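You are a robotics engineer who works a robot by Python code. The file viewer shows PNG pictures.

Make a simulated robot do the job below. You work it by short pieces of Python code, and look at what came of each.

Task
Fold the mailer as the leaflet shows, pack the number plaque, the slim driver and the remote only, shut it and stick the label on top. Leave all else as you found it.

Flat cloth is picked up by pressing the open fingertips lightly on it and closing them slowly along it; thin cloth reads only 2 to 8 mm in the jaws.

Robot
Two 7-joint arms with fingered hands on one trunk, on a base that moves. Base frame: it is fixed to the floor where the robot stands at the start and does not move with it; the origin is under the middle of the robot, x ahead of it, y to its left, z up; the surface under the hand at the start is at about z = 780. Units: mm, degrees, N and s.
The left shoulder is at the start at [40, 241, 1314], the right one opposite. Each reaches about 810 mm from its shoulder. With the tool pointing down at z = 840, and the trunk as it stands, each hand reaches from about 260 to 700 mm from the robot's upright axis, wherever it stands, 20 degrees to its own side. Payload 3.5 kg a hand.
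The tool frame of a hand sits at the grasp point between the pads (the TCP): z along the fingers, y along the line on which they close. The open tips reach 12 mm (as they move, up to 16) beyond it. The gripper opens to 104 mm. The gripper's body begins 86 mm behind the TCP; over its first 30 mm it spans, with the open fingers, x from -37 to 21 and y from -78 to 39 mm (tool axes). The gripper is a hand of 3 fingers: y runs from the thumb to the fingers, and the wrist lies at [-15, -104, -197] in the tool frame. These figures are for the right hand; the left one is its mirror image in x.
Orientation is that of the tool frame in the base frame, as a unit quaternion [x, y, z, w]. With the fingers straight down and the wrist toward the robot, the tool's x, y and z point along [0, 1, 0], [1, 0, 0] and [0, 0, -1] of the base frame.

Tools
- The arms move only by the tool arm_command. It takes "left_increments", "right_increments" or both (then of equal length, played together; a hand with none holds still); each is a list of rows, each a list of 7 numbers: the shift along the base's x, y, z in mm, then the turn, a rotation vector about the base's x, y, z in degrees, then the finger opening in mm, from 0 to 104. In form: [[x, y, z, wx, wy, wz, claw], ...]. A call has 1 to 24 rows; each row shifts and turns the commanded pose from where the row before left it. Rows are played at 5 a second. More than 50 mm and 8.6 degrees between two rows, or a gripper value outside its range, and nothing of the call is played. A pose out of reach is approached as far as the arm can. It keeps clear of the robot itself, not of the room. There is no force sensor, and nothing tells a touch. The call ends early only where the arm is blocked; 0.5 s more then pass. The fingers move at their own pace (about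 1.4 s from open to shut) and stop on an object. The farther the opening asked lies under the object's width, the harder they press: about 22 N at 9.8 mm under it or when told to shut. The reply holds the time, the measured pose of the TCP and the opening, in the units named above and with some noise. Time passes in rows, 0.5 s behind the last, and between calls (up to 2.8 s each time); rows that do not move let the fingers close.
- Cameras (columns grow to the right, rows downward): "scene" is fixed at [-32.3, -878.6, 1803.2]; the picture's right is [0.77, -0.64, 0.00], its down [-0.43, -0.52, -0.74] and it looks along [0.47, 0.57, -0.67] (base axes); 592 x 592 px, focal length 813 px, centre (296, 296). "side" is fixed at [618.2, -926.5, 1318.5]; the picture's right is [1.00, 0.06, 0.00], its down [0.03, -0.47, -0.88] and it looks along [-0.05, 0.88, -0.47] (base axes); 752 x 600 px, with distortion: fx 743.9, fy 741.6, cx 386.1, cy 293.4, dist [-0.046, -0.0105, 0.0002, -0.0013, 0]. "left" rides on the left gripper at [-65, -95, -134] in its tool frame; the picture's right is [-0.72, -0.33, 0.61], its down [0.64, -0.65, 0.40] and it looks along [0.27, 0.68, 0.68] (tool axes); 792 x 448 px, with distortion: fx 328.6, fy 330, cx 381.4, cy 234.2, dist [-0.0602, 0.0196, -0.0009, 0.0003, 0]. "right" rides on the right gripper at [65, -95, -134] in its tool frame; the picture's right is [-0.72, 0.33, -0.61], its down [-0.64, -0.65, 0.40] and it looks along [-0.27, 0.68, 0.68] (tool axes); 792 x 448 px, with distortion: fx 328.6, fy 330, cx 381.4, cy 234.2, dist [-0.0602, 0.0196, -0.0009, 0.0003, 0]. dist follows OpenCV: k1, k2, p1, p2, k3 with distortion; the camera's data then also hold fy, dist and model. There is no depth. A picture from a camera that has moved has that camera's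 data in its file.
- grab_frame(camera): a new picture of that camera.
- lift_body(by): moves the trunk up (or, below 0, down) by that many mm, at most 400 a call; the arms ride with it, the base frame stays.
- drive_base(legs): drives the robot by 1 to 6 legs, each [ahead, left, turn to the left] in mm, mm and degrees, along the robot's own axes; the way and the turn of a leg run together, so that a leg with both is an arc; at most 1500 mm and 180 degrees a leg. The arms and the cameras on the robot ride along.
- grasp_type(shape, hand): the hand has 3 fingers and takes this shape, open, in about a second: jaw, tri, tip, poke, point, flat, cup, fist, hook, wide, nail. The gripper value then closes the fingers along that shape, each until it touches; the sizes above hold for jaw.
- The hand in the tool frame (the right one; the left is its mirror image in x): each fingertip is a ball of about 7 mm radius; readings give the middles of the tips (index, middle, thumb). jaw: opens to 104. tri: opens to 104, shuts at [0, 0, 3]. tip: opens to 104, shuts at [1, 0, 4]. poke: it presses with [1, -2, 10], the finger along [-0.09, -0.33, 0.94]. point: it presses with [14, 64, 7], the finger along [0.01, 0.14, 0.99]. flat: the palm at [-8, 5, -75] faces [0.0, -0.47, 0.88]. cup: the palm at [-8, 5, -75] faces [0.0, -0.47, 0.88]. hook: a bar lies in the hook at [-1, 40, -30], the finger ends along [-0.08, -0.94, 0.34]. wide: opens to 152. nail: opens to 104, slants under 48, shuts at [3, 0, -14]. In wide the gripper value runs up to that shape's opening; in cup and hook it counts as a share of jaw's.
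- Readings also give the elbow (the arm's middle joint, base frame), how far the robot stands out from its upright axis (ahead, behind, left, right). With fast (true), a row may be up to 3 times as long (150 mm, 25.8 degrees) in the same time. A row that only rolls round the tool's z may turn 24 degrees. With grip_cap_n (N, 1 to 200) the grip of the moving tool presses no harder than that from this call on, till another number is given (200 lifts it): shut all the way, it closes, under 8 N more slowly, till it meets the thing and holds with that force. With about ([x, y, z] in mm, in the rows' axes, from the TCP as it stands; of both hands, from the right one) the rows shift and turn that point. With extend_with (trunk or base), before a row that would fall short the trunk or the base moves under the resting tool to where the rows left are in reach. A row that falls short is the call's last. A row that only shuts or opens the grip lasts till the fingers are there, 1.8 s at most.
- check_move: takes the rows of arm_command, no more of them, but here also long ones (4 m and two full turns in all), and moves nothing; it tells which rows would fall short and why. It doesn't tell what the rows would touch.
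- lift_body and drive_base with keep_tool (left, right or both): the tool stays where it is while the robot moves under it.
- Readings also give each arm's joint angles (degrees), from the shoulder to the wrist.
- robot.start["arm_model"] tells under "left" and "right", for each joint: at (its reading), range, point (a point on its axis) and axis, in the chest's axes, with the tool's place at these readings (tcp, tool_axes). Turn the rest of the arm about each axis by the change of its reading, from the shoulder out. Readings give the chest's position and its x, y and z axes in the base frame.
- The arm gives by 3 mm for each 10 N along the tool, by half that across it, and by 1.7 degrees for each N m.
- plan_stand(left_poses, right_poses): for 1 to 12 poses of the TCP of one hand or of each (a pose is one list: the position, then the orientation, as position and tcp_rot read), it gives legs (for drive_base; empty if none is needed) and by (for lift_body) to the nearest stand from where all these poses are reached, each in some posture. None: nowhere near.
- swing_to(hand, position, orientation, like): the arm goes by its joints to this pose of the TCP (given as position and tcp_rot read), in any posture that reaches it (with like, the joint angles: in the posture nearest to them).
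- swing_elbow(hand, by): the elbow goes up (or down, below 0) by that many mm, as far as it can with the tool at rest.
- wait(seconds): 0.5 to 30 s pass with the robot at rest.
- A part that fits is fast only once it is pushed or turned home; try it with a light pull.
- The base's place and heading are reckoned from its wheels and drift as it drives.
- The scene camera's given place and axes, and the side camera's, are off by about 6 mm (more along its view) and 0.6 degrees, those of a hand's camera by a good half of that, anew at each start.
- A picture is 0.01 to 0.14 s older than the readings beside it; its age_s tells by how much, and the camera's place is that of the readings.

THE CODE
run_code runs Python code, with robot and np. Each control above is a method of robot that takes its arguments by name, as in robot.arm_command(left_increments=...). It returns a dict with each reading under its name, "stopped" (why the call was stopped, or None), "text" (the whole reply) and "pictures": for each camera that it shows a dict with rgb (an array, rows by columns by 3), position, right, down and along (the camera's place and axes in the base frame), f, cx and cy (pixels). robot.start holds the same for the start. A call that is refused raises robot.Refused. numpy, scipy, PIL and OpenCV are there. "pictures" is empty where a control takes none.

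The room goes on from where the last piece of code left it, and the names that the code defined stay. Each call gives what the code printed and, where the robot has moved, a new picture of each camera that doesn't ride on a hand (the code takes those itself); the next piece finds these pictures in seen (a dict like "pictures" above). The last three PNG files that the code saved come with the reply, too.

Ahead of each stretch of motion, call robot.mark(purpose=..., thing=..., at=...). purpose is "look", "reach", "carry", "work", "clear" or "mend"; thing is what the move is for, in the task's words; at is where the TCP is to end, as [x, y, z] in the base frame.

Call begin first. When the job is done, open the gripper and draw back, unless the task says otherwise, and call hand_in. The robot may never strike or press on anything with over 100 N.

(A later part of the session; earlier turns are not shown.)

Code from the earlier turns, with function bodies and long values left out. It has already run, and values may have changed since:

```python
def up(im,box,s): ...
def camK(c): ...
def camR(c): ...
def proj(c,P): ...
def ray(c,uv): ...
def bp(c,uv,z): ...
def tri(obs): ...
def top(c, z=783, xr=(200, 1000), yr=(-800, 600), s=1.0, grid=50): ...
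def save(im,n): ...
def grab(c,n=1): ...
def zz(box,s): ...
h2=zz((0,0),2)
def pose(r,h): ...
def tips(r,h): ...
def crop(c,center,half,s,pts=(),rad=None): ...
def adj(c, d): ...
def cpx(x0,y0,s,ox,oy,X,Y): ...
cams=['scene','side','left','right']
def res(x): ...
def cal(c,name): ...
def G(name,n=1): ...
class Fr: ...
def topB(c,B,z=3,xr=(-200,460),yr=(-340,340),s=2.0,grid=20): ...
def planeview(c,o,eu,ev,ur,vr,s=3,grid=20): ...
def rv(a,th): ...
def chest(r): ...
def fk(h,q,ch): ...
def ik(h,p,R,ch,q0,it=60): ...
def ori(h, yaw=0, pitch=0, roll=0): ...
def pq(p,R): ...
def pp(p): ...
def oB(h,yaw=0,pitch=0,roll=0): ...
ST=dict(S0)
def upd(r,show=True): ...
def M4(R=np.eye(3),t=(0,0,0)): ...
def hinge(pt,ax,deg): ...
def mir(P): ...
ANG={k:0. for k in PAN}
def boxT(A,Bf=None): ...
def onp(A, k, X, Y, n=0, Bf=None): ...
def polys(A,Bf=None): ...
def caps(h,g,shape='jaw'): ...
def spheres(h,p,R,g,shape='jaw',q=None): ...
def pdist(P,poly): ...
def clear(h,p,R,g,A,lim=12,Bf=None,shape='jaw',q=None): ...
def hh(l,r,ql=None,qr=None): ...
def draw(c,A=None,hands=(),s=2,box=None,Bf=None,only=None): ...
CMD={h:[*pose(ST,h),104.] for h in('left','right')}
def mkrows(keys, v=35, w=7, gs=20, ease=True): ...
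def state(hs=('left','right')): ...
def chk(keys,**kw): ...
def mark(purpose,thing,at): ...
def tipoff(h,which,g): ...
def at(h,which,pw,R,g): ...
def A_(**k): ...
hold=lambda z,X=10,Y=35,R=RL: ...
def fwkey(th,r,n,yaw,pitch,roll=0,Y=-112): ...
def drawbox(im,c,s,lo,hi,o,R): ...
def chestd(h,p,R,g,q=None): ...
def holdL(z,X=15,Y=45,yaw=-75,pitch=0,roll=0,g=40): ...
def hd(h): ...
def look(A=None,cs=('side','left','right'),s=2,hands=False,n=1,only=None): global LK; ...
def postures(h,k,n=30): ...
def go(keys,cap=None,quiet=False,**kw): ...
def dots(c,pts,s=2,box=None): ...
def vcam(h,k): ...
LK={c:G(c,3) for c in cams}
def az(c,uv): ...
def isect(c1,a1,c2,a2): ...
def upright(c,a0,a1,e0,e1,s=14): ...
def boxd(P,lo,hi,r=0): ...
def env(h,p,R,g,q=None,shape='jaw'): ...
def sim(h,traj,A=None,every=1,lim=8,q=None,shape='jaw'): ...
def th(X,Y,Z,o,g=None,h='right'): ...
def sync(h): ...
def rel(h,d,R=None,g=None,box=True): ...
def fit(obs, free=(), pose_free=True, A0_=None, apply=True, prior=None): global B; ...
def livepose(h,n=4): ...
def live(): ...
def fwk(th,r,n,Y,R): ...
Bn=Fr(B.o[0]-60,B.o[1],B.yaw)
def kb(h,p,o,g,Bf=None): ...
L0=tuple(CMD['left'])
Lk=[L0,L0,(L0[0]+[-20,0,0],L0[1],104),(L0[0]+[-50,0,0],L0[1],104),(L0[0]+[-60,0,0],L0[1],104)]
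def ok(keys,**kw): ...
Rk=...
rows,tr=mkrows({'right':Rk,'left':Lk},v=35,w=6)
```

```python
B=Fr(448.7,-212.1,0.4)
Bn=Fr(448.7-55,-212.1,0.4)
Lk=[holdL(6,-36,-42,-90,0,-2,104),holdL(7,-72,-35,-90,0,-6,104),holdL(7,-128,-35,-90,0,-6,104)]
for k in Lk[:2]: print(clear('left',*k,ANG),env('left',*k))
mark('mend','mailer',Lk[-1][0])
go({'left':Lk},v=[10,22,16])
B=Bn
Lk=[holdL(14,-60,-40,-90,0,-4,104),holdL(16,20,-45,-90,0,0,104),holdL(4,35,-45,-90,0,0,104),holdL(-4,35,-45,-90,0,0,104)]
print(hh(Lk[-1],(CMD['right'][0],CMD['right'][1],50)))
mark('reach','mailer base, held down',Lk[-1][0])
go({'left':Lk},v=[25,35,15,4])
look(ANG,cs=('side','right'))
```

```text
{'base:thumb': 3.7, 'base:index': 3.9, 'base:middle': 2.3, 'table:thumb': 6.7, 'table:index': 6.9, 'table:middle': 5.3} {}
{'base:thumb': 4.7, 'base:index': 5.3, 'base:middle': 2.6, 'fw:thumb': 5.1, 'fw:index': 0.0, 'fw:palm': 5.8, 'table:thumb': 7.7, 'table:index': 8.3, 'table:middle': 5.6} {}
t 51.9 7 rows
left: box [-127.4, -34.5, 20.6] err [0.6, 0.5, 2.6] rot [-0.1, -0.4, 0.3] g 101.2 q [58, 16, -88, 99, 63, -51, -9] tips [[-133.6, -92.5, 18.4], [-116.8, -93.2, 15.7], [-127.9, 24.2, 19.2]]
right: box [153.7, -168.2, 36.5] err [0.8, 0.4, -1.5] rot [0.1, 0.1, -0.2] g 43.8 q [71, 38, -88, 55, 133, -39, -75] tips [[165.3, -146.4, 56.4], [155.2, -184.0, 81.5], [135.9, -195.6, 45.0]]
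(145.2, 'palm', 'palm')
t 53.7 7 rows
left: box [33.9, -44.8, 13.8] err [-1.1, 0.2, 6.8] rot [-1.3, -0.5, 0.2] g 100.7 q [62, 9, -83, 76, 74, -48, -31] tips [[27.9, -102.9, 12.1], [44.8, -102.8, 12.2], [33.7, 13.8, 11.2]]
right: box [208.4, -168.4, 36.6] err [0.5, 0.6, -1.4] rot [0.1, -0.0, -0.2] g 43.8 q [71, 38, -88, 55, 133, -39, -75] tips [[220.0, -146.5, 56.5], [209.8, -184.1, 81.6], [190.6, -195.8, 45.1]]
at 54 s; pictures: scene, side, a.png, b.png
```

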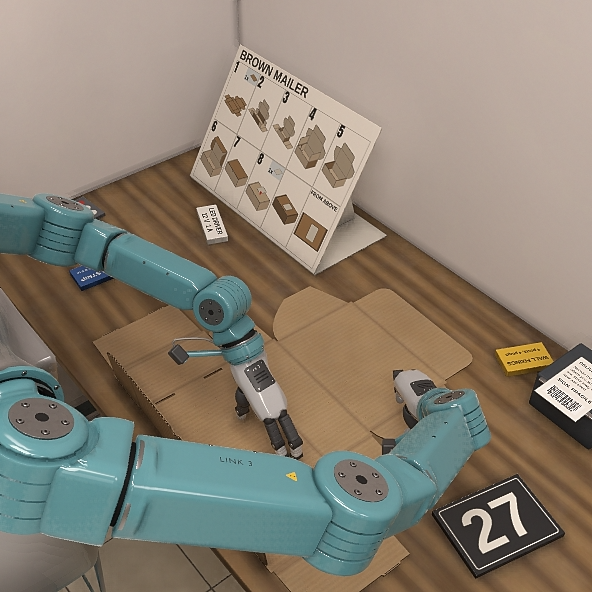

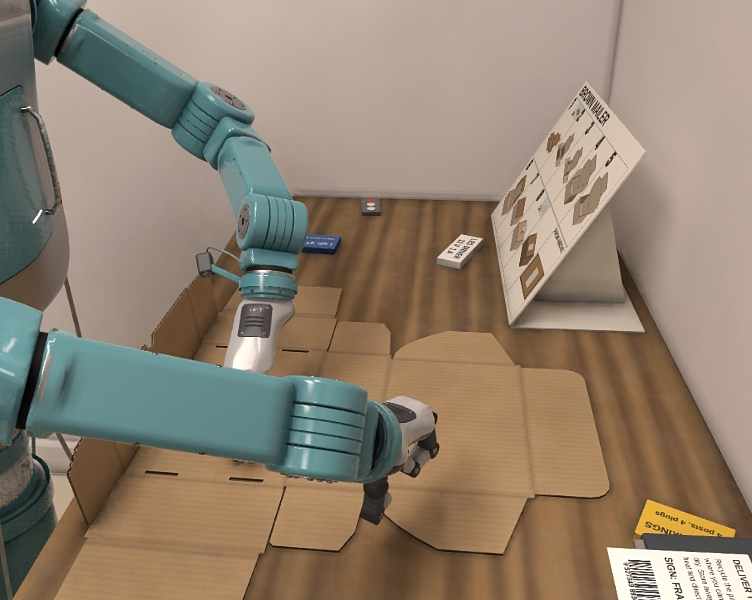

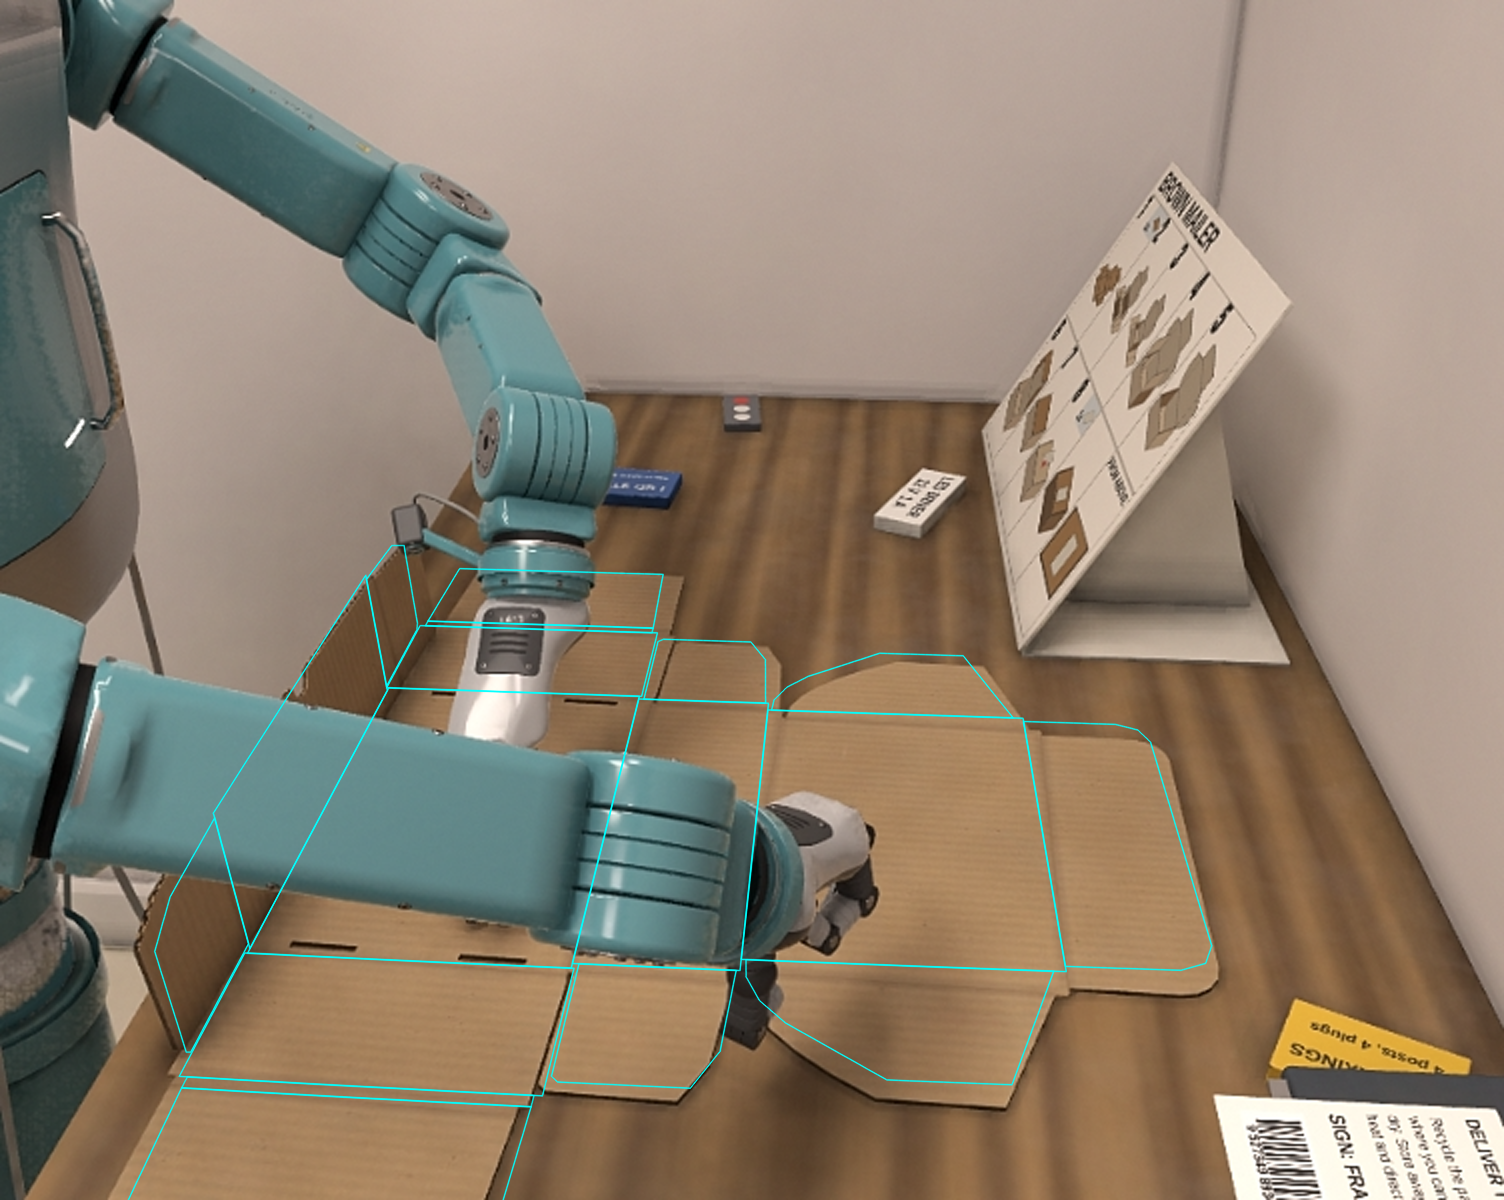

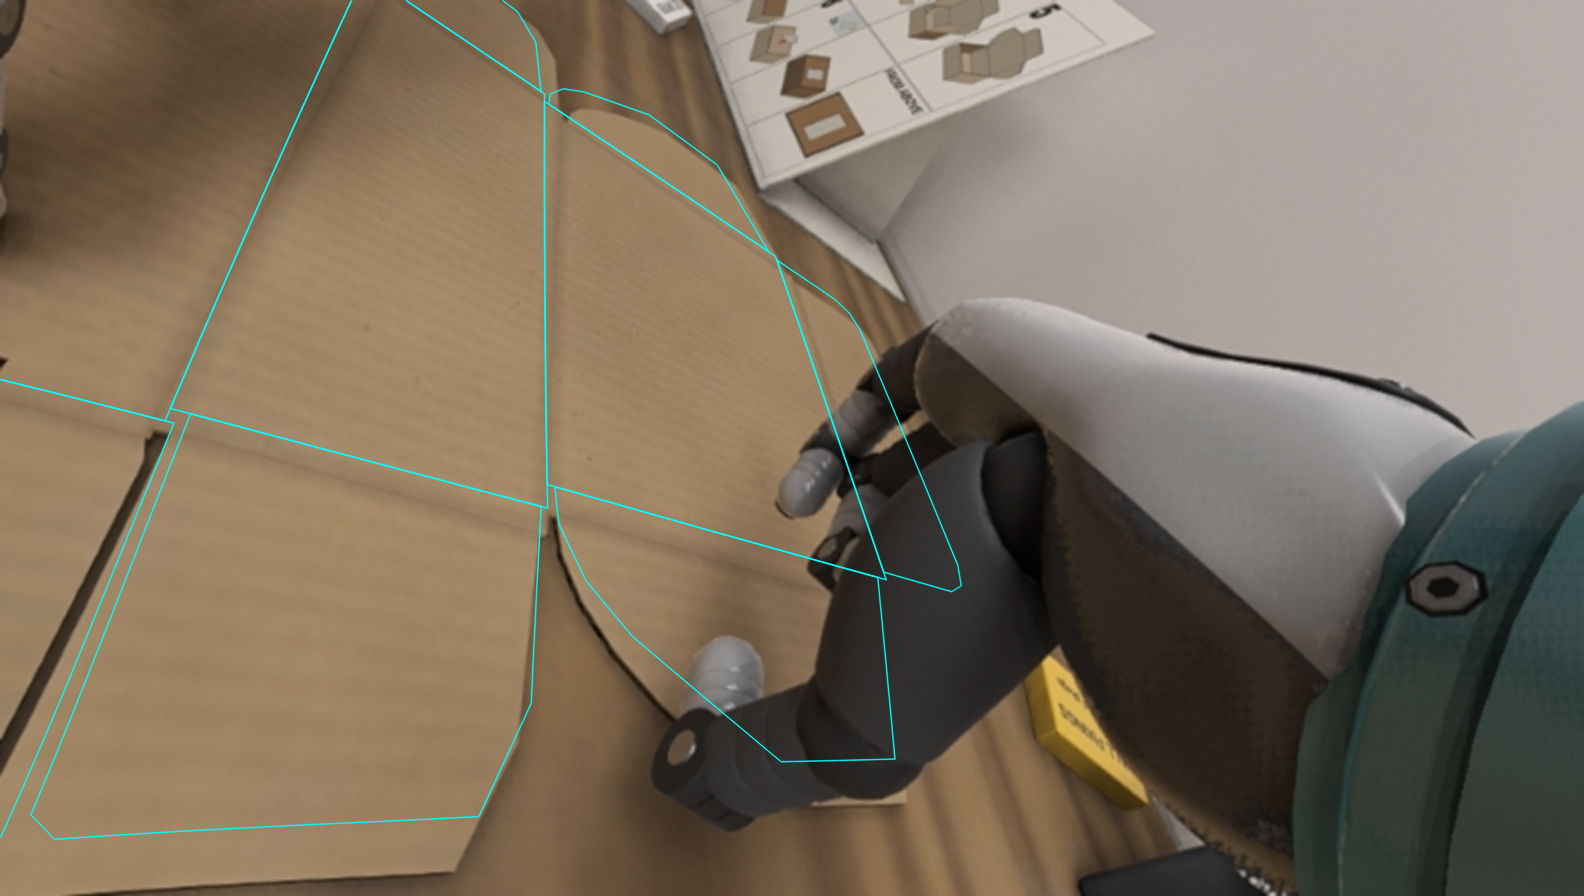

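```python
fit([('side','base',-63.6,-127.4,1.5,h2(291,943)),('side','base',-28.4,-127.4,1.5,h2(356,948)),('side','base',28.4,-127.4,1.5,h2(458,956)),('side','base',63.6,-127.4,1.5,h2(526,961)),
('side','dr',309.5,-202,1.5,h2(1007,1106)),('side','dr',250,-202,1.5,h2(877,1099)),('side','dl',309.5,202,1.5,h2(983,666)),('side','dl',250,202,1.5,h2(899,662)),('side','il',81,314.5,1.5,h2(683,577)),
('side','efr',-157,-212.5,0,h2(136,948)),('right','ebr',157,-212.5,1.5,h2(455,871)),('right','ebr',169,-188,1.5,h2(516,752)),('right','lid',175.5,-122.5,1.5,h2(554,518))],['fw'])
p,R=pose(ST,'right'); print(ST['right_fingertips'])
def onplane(c,uv,o,n):
    v=ray(c,uv); t=((o-c['position'])@n)/(v@n); return c['position']+v*t
for n,uv,x in[('thumbIP',(683,745),10),('thumbTipEnd',(728,637),1.5),('thumbMCP',(850,750),3),('idxtip',(800,493),0)]:
    print(n,pp(R.T@(onplane(LK['right'],h2(*uv),p+R[:,0]*x,R[:,0])-p)))
save(planeview(LK['right'],p+R[:,0]*1.5,R[:,1],R[:,2],(-80,60),(-90,20),9,10),'a.png')
save(draw(LK['right'],None,[],8,(310,190,460,425)),'b.png')
```

```text
pose [398.5, -215.3, -2.2] {'fw': 83.7} res [0.7, 0.8, 1.1, 0.9, 1.9, 0.3, 0.4, 0.1, 1.2, 0.4, 0.3, 3.1, 2.9]
[[1.0, 28.3, -14.3], [-9.1, -3.2, -46.7], [1.6, -30.2, -15.2]]
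thumbIP [10.0, -53.1, -29.6]
thumbTipEnd [1.5, -19.0, -11.2]
thumbMCP [3.0, -54.5, -64.9]
idxtip [0.0, 30.3, -13.7]
at 54 s; pictures: a.png, b.png
```

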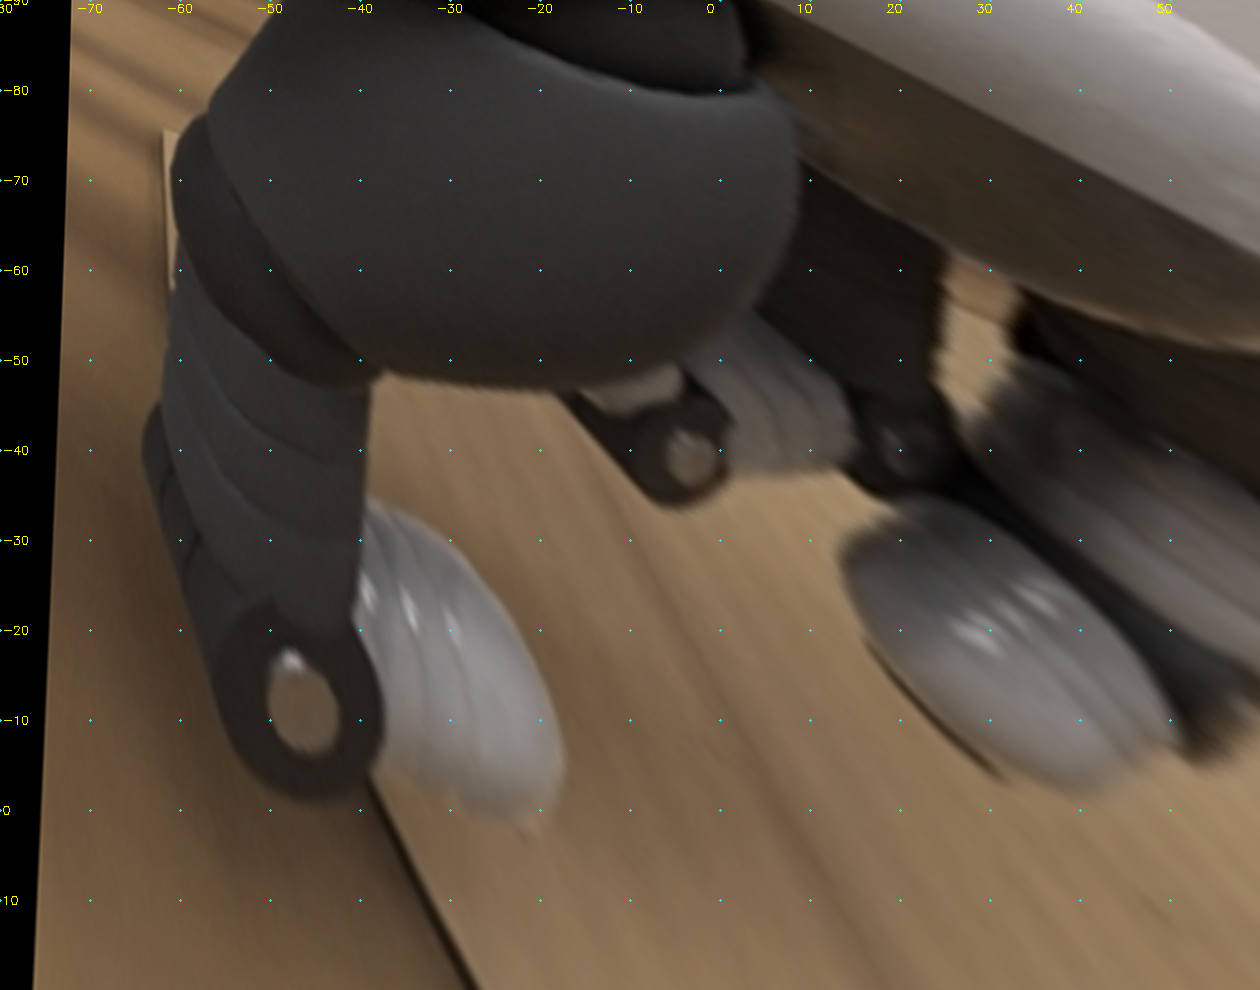

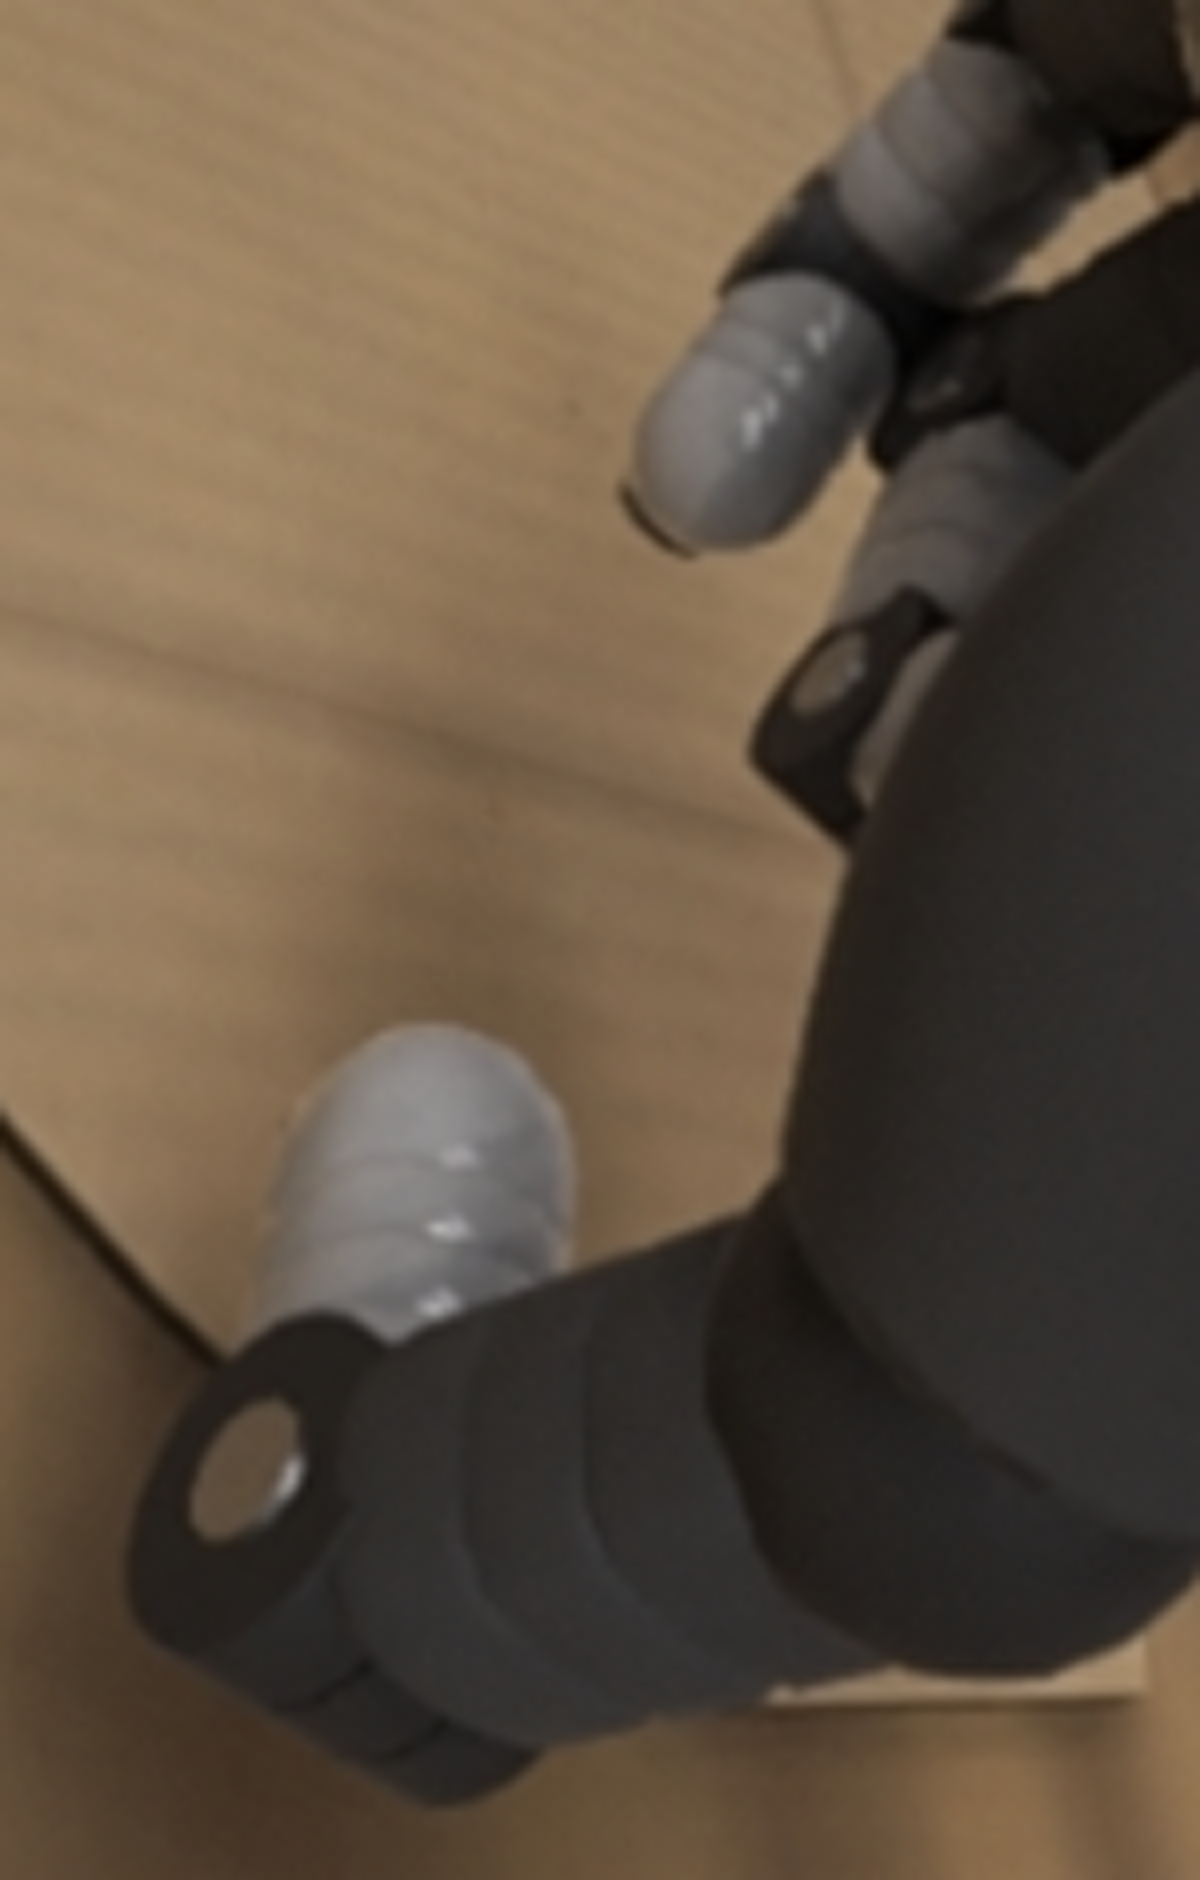

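```python
_caps_jaw=caps
def caps(h,g,shape='jaw'):
    C=_caps_jaw(h,g)
    if shape=='nail':
        y=8+g/2; m=np.array([-1,1,1]) if h=='left' else np.ones(3)
        th=[np.array([2,-28,-88.]),np.array([2,-32-y*.55,-58.]),np.array([1.5,-y-18,-26.]),np.array([1.5,-y,-15.])]
        ix=[np.array([8,30,-76.]),np.array([5,y+22,-46.]),np.array([3,y+13,-23.]),np.array([1,y-1.5,-14.])]
        md=[np.array([-11,33,-78.]),np.array([-10,28,-36.]),np.array([-9,0,-34.]),np.array([-9,-3,-47.])]
        C=[c for c in C if c[0] not in('thumb','index','middle')]+[('thumb',th[0]*m,th[1]*m,14),('thumb',th[1]*m,th[2]*m,10),('thumb',th[2]*m,th[3]*m,8.3)]
        for n,f in(('index',ix),('middle',md)): C+=[(n,f[0]*m,f[1]*m,9),(n,f[1]*m,f[2]*m,8.5),(n,f[2]*m,f[3]*m,7.3)]
    return C
NT=np.array([1.6,-30.2,-15.2])
def nth(h,pw,R,g=44): return (np.asarray(pw)-R@(NT*[-1 if h=='left' else 1,1,1]),R,g)
Rn=oB('right',55,15); e0=np.array([204,-169.8]); dn=np.array([np.cos(np.radians(55)),np.sin(np.radians(55))])
sc=lambda d,z:nth('right',B.w([*(e0+dn*d),z]),Rn)
ks=[sc(-17,24),sc(-17,13),sc(-17,9)]
for k in ks: print(clear('right',*k,ANG,shape='nail',lim=8))
if ok({'right':ks},v=[15,8,4]):
    mark('reach','mailer lid flap edge',ks[-1][0])
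    go({'right':ks},v=[15,8,4]); print(ST['right_fingertips'])
LK={c:G(c) for c in cams}
save(draw(LK['right'],ANG,[],6,(260,220,480,440)),'a.png');save(draw(LK['side'],None,[],8,(320,440,480,580)),'b.png')
```

```text
{}
{'table:thumb': 4.6}
{'table:thumb': 0.6}
t 55.2 5 rows
left: box [30.6, -39.8, 13.7] err [-1.4, 0.7, 6.7] rot [-1.3, -0.5, 0.1] g 97.7 q [62, 9, -83, 76, 74, -48, -31] tips [[27.1, -98.1, 12.0], [44.4, -98.0, 10.4], [27.9, 18.8, 11.9]]
right: box [215.2, -157.8, 2.2] err [0.6, -0.3, 0.1] rot [0.2, 0.0, -0.2] g 43.8 q [65, 36, -85, 53, 138, -31, -79] tips [[228.0, -138.0, 23.4], [213.9, -175.6, 46.4], [194.8, -184.0, 9.0]]
[[1.0, 28.3, -14.3], [-9.1, -3.2, -46.7], [1.6, -30.2, -15.2]]
at 56 s; pictures: scene, side, a.png, b.png
```

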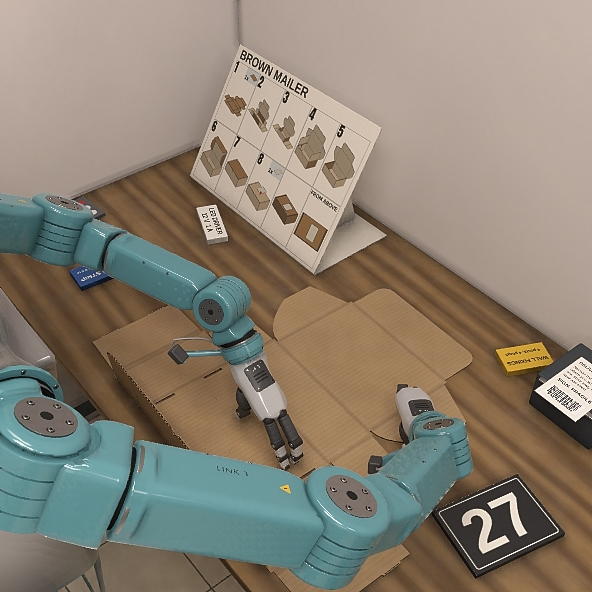

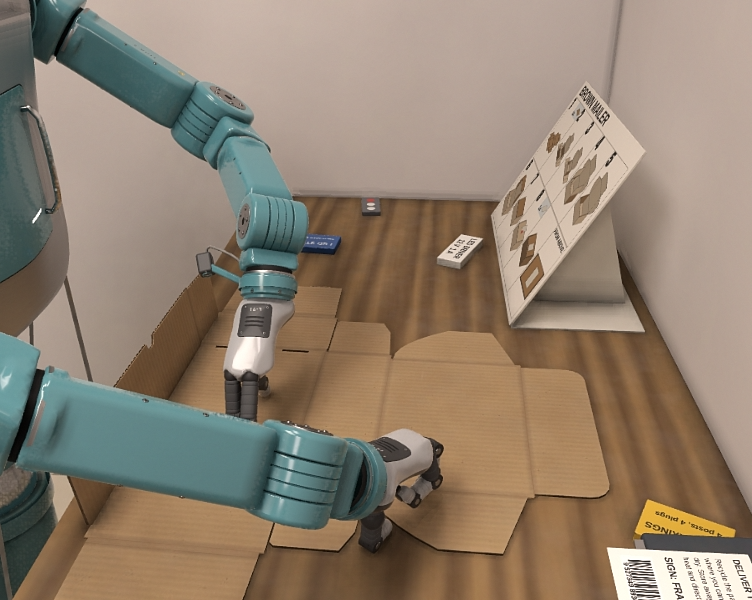

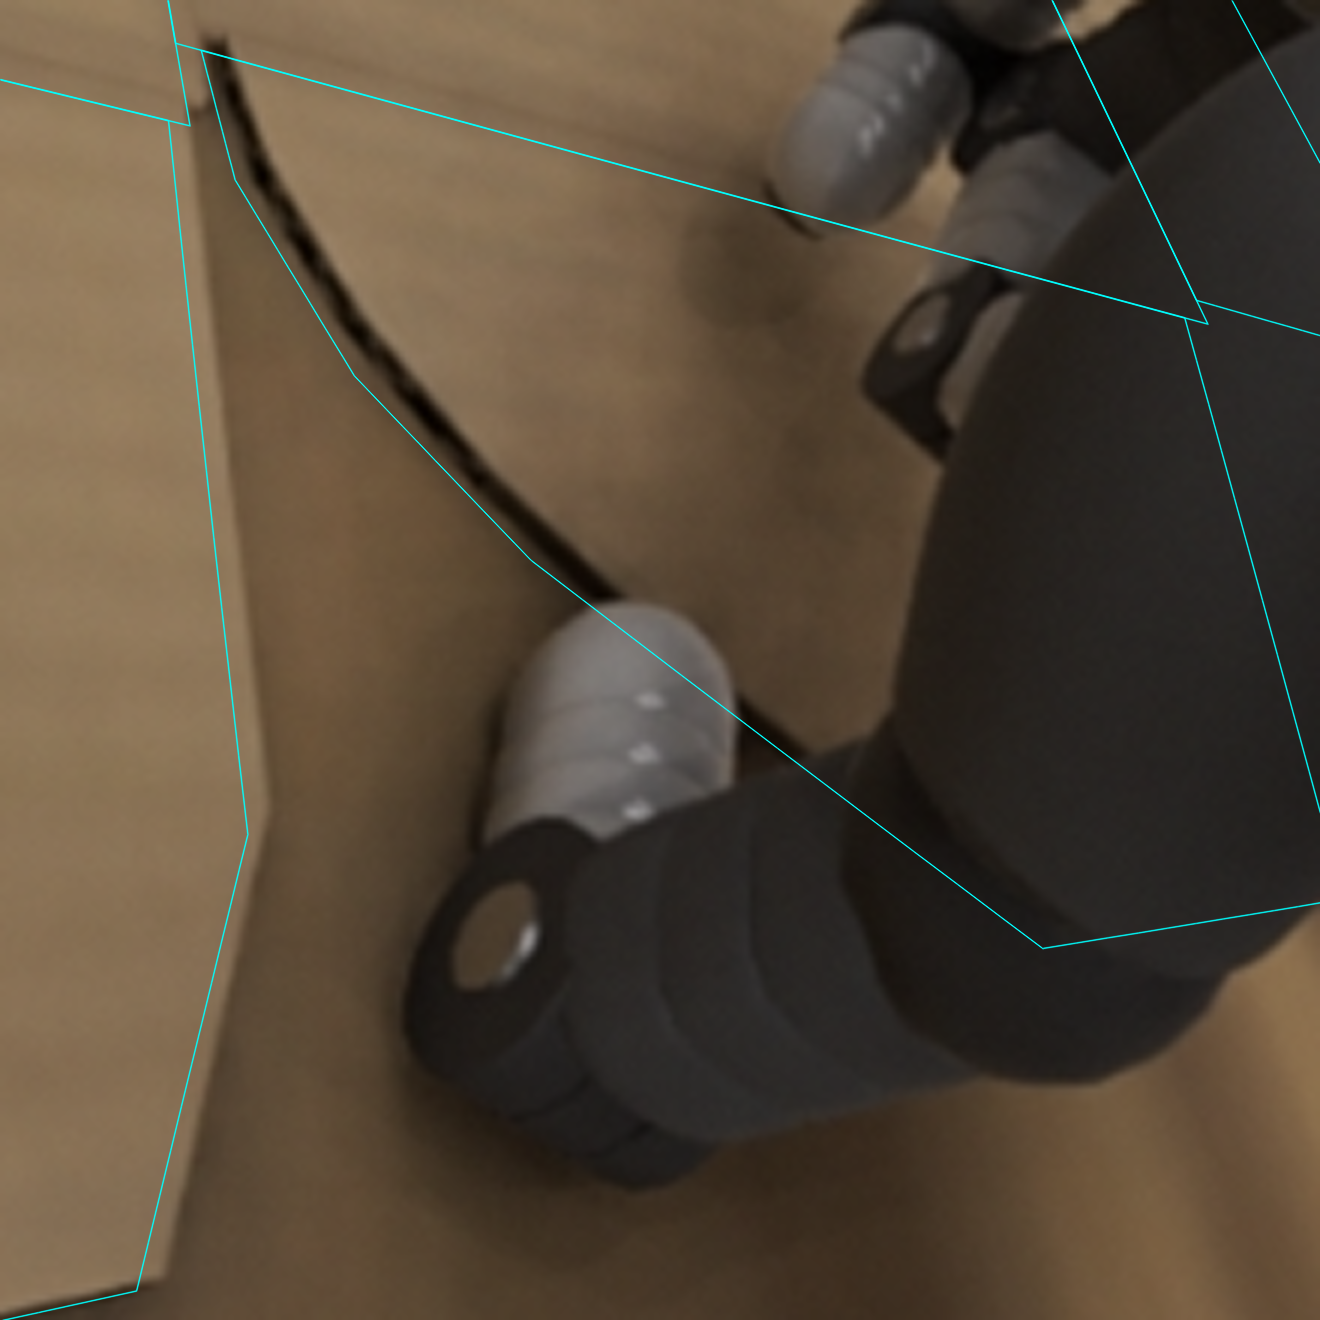

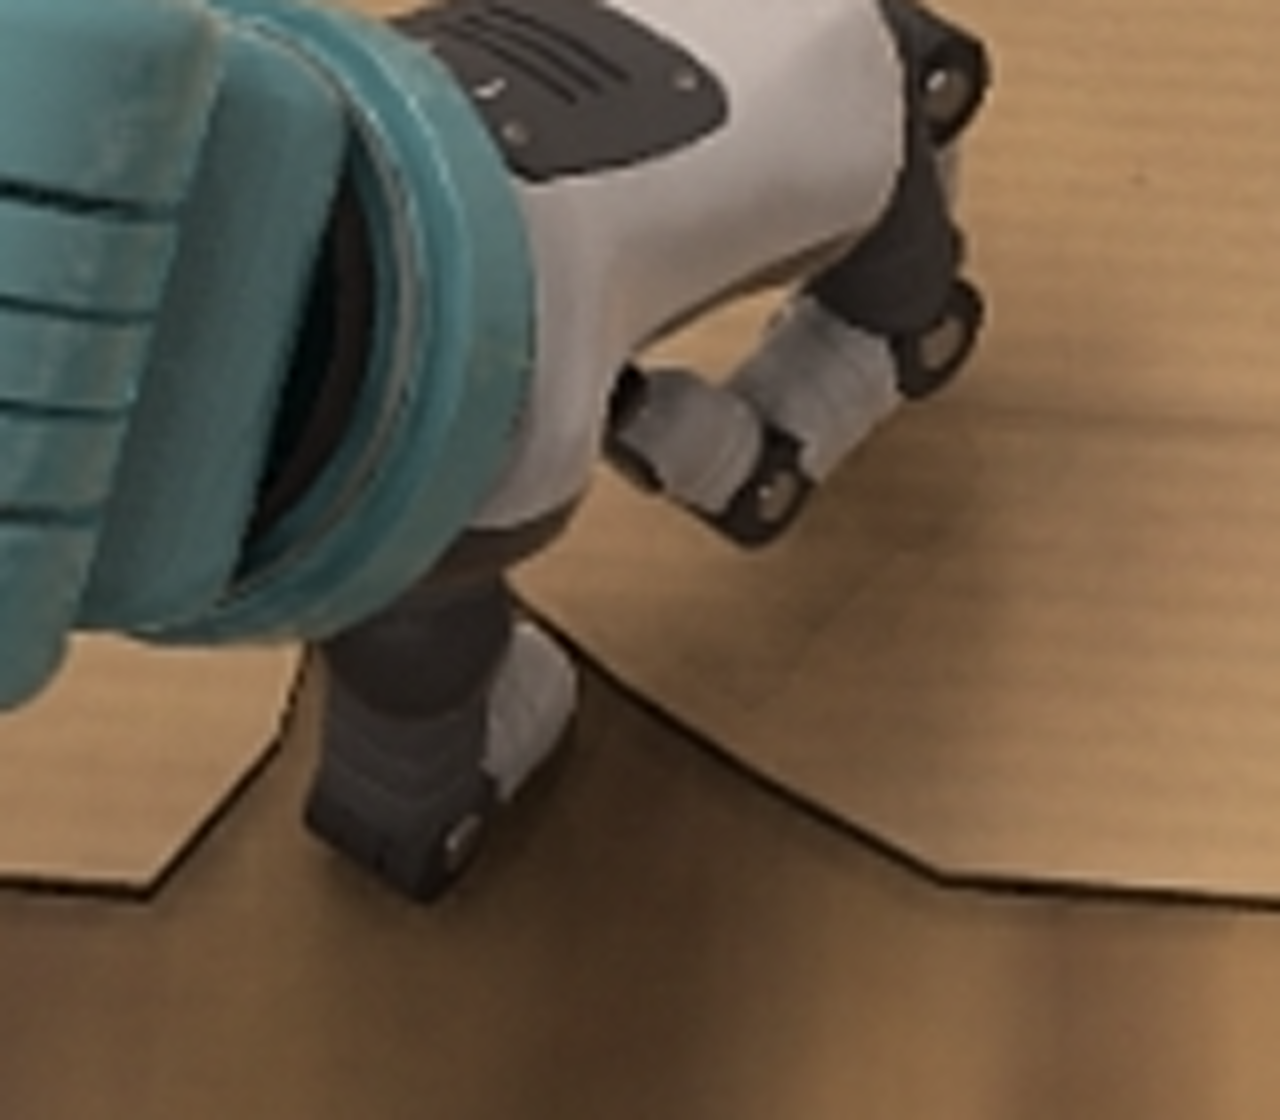

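```python
ks=[sc(-15,6.5),sc(-6,6.5),sc(4,6.5)]
mark('work','mailer lid flap edge',ks[-1][0])
go({'right':ks},v=[3,5,3.5]); print(ST['right_fingertips'])
LK={c:G(c) for c in cams}
save(draw(LK['right'],ANG,[],6,(260,220,480,440)),'a.png');save(draw(LK['side'],None,[],8,(320,440,560,580)),'b.png')
```

```text
t 57.9 7 rows
left: box [32.9, -39.8, 12.4] err [0.9, 0.6, 5.4] rot [-1.0, -0.6, 0.5] g 101.7 q [62, 9, -83, 76, 74, -48, -30] tips [[29.9, -98.1, 10.5], [48.1, -101.3, 10.5], [28.5, 19.9, 9.1]]
right: box [227.3, -142.6, 1.3] err [0.6, -2.3, 1.7] rot [-0.2, 0.0, -0.2] g 43.0 q [66, 32, -85, 48, 137, -32, -78] tips [[240.1, -122.6, 22.4], [226.0, -160.1, 45.6], [206.6, -168.4, 7.5]]
[[1.0, 28.3, -14.3], [-9.1, -3.2, -46.7], [2.0, -30.4, -14.5]]
at 58 s; pictures: scene, side, a.png, b.png
```

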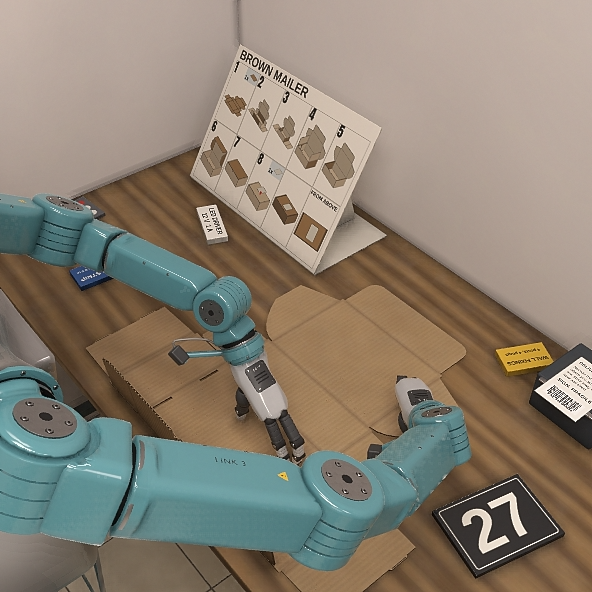

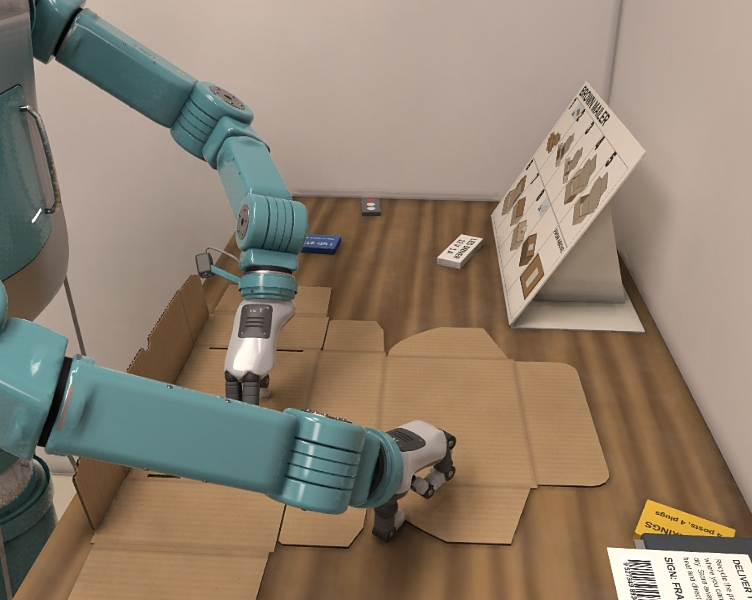

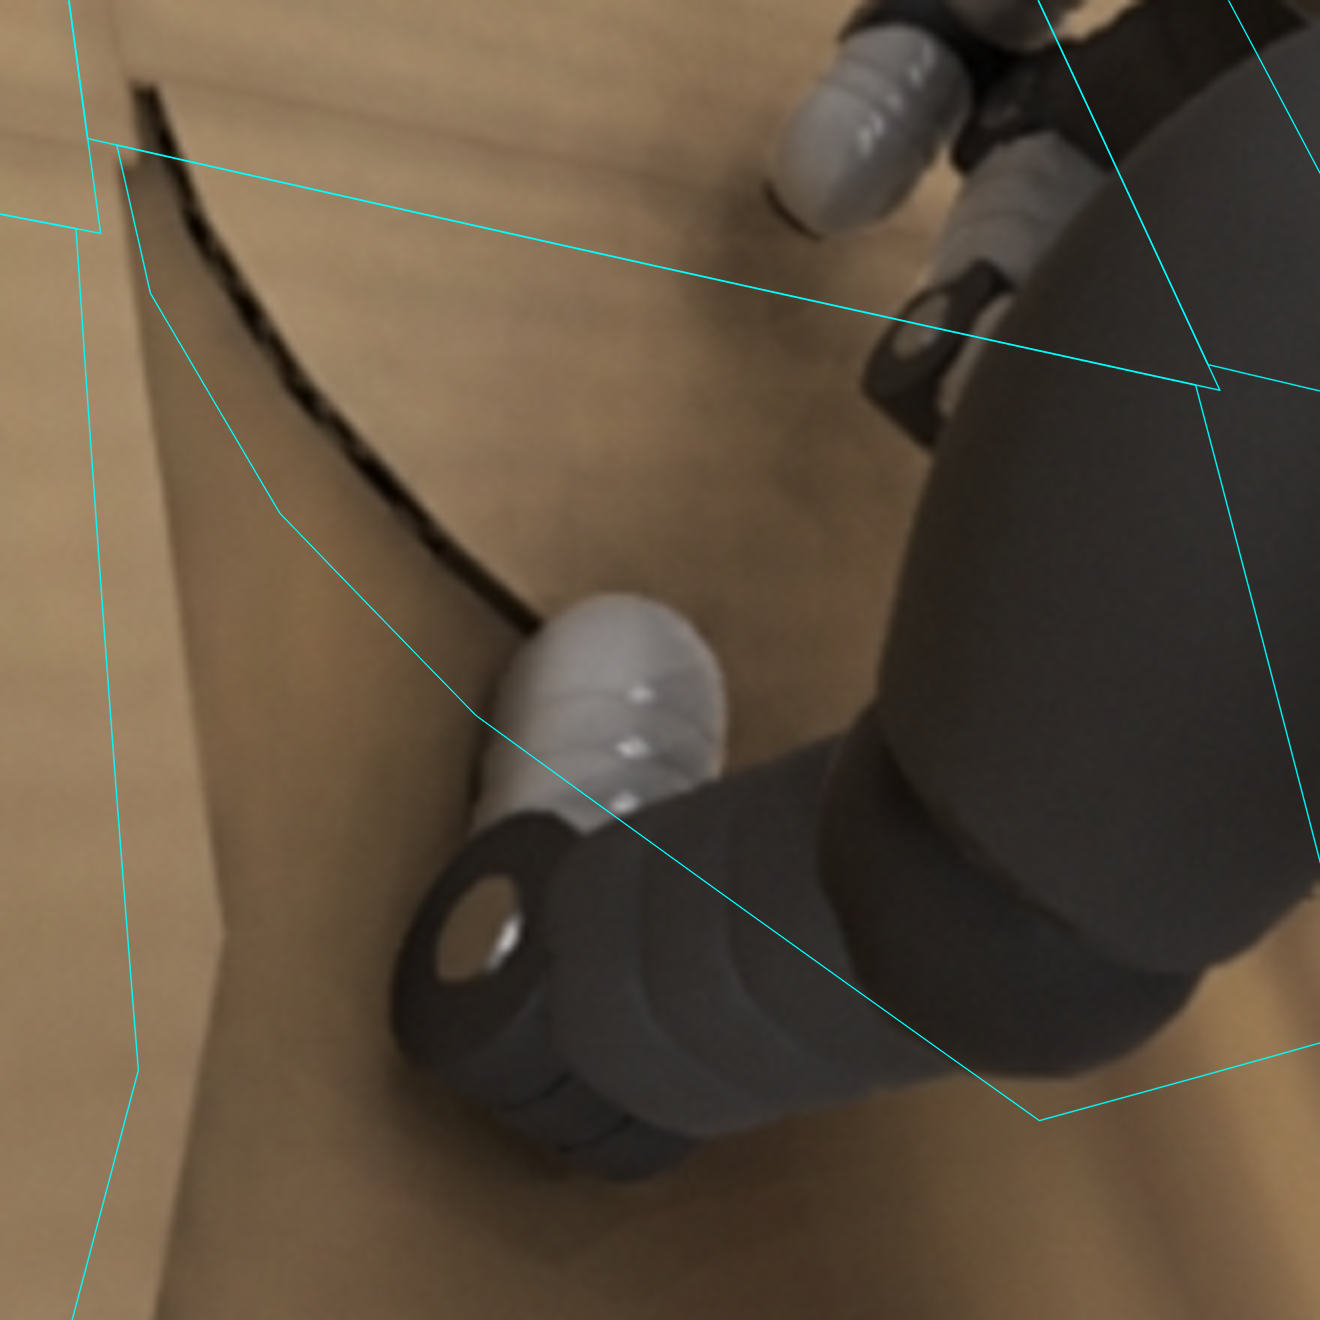

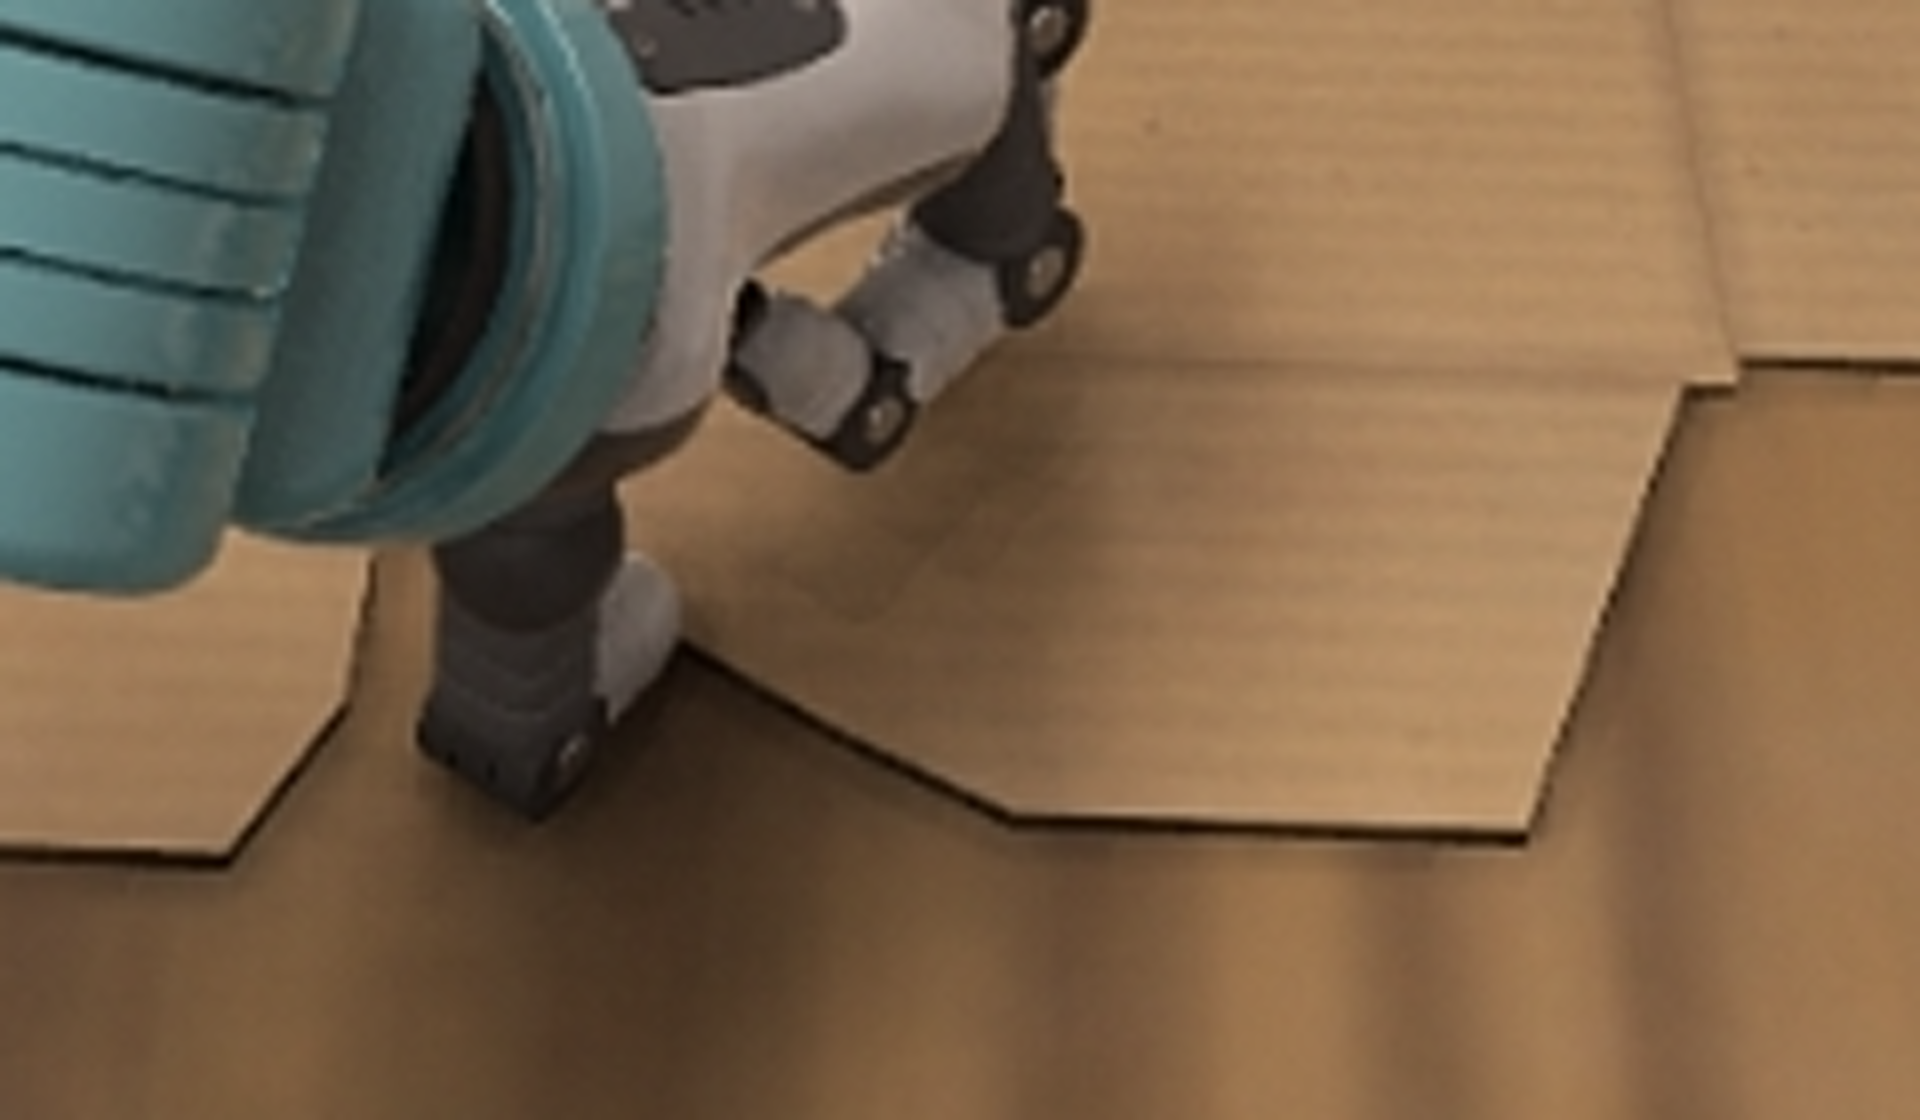

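```python
ks=[nth('right',B.w([*(e0+dn*4.5),12]),oB('right',55,19)),nth('right',B.w([*(e0+dn*5.5),20]),oB('right',55,24))]
mark('work','mailer lid flap edge',ks[-1][0])
go({'right':ks},v=4,w=3); print(ST['right_fingertips'])
LK={c:G(c) for c in cams}
save(draw(LK['right'],ANG,[],6,(260,220,480,440)),'a.png');save(draw(LK['side'],None,[],8,(320,440,560,580)),'b.png')
```

```text
t 59.5 6 rows
left: box [32.1, -40.2, 13.1] err [-0.0, 0.2, 6.1] rot [-1.1, -0.6, 0.4] g 101.2 q [62, 9, -83, 76, 74, -48, -30] tips [[28.9, -98.5, 11.3], [45.8, -98.5, 10.6], [29.1, 19.7, 10.1]]
right: box [228.8, -138.0, 18.8] err [1.0, 0.5, 0.4] rot [0.1, 0.2, -0.2] g 43.9 q [58, 35, -71, 52, 138, -34, -87] tips [[239.6, -121.1, 43.4], [223.7, -161.2, 60.1], [208.2, -164.6, 20.0]]
[[1.0, 28.3, -14.3], [-9.1, -3.2, -46.7], [1.5, -30.2, -14.7]]
at 60 s; pictures: scene, side, a.png, b.png
```

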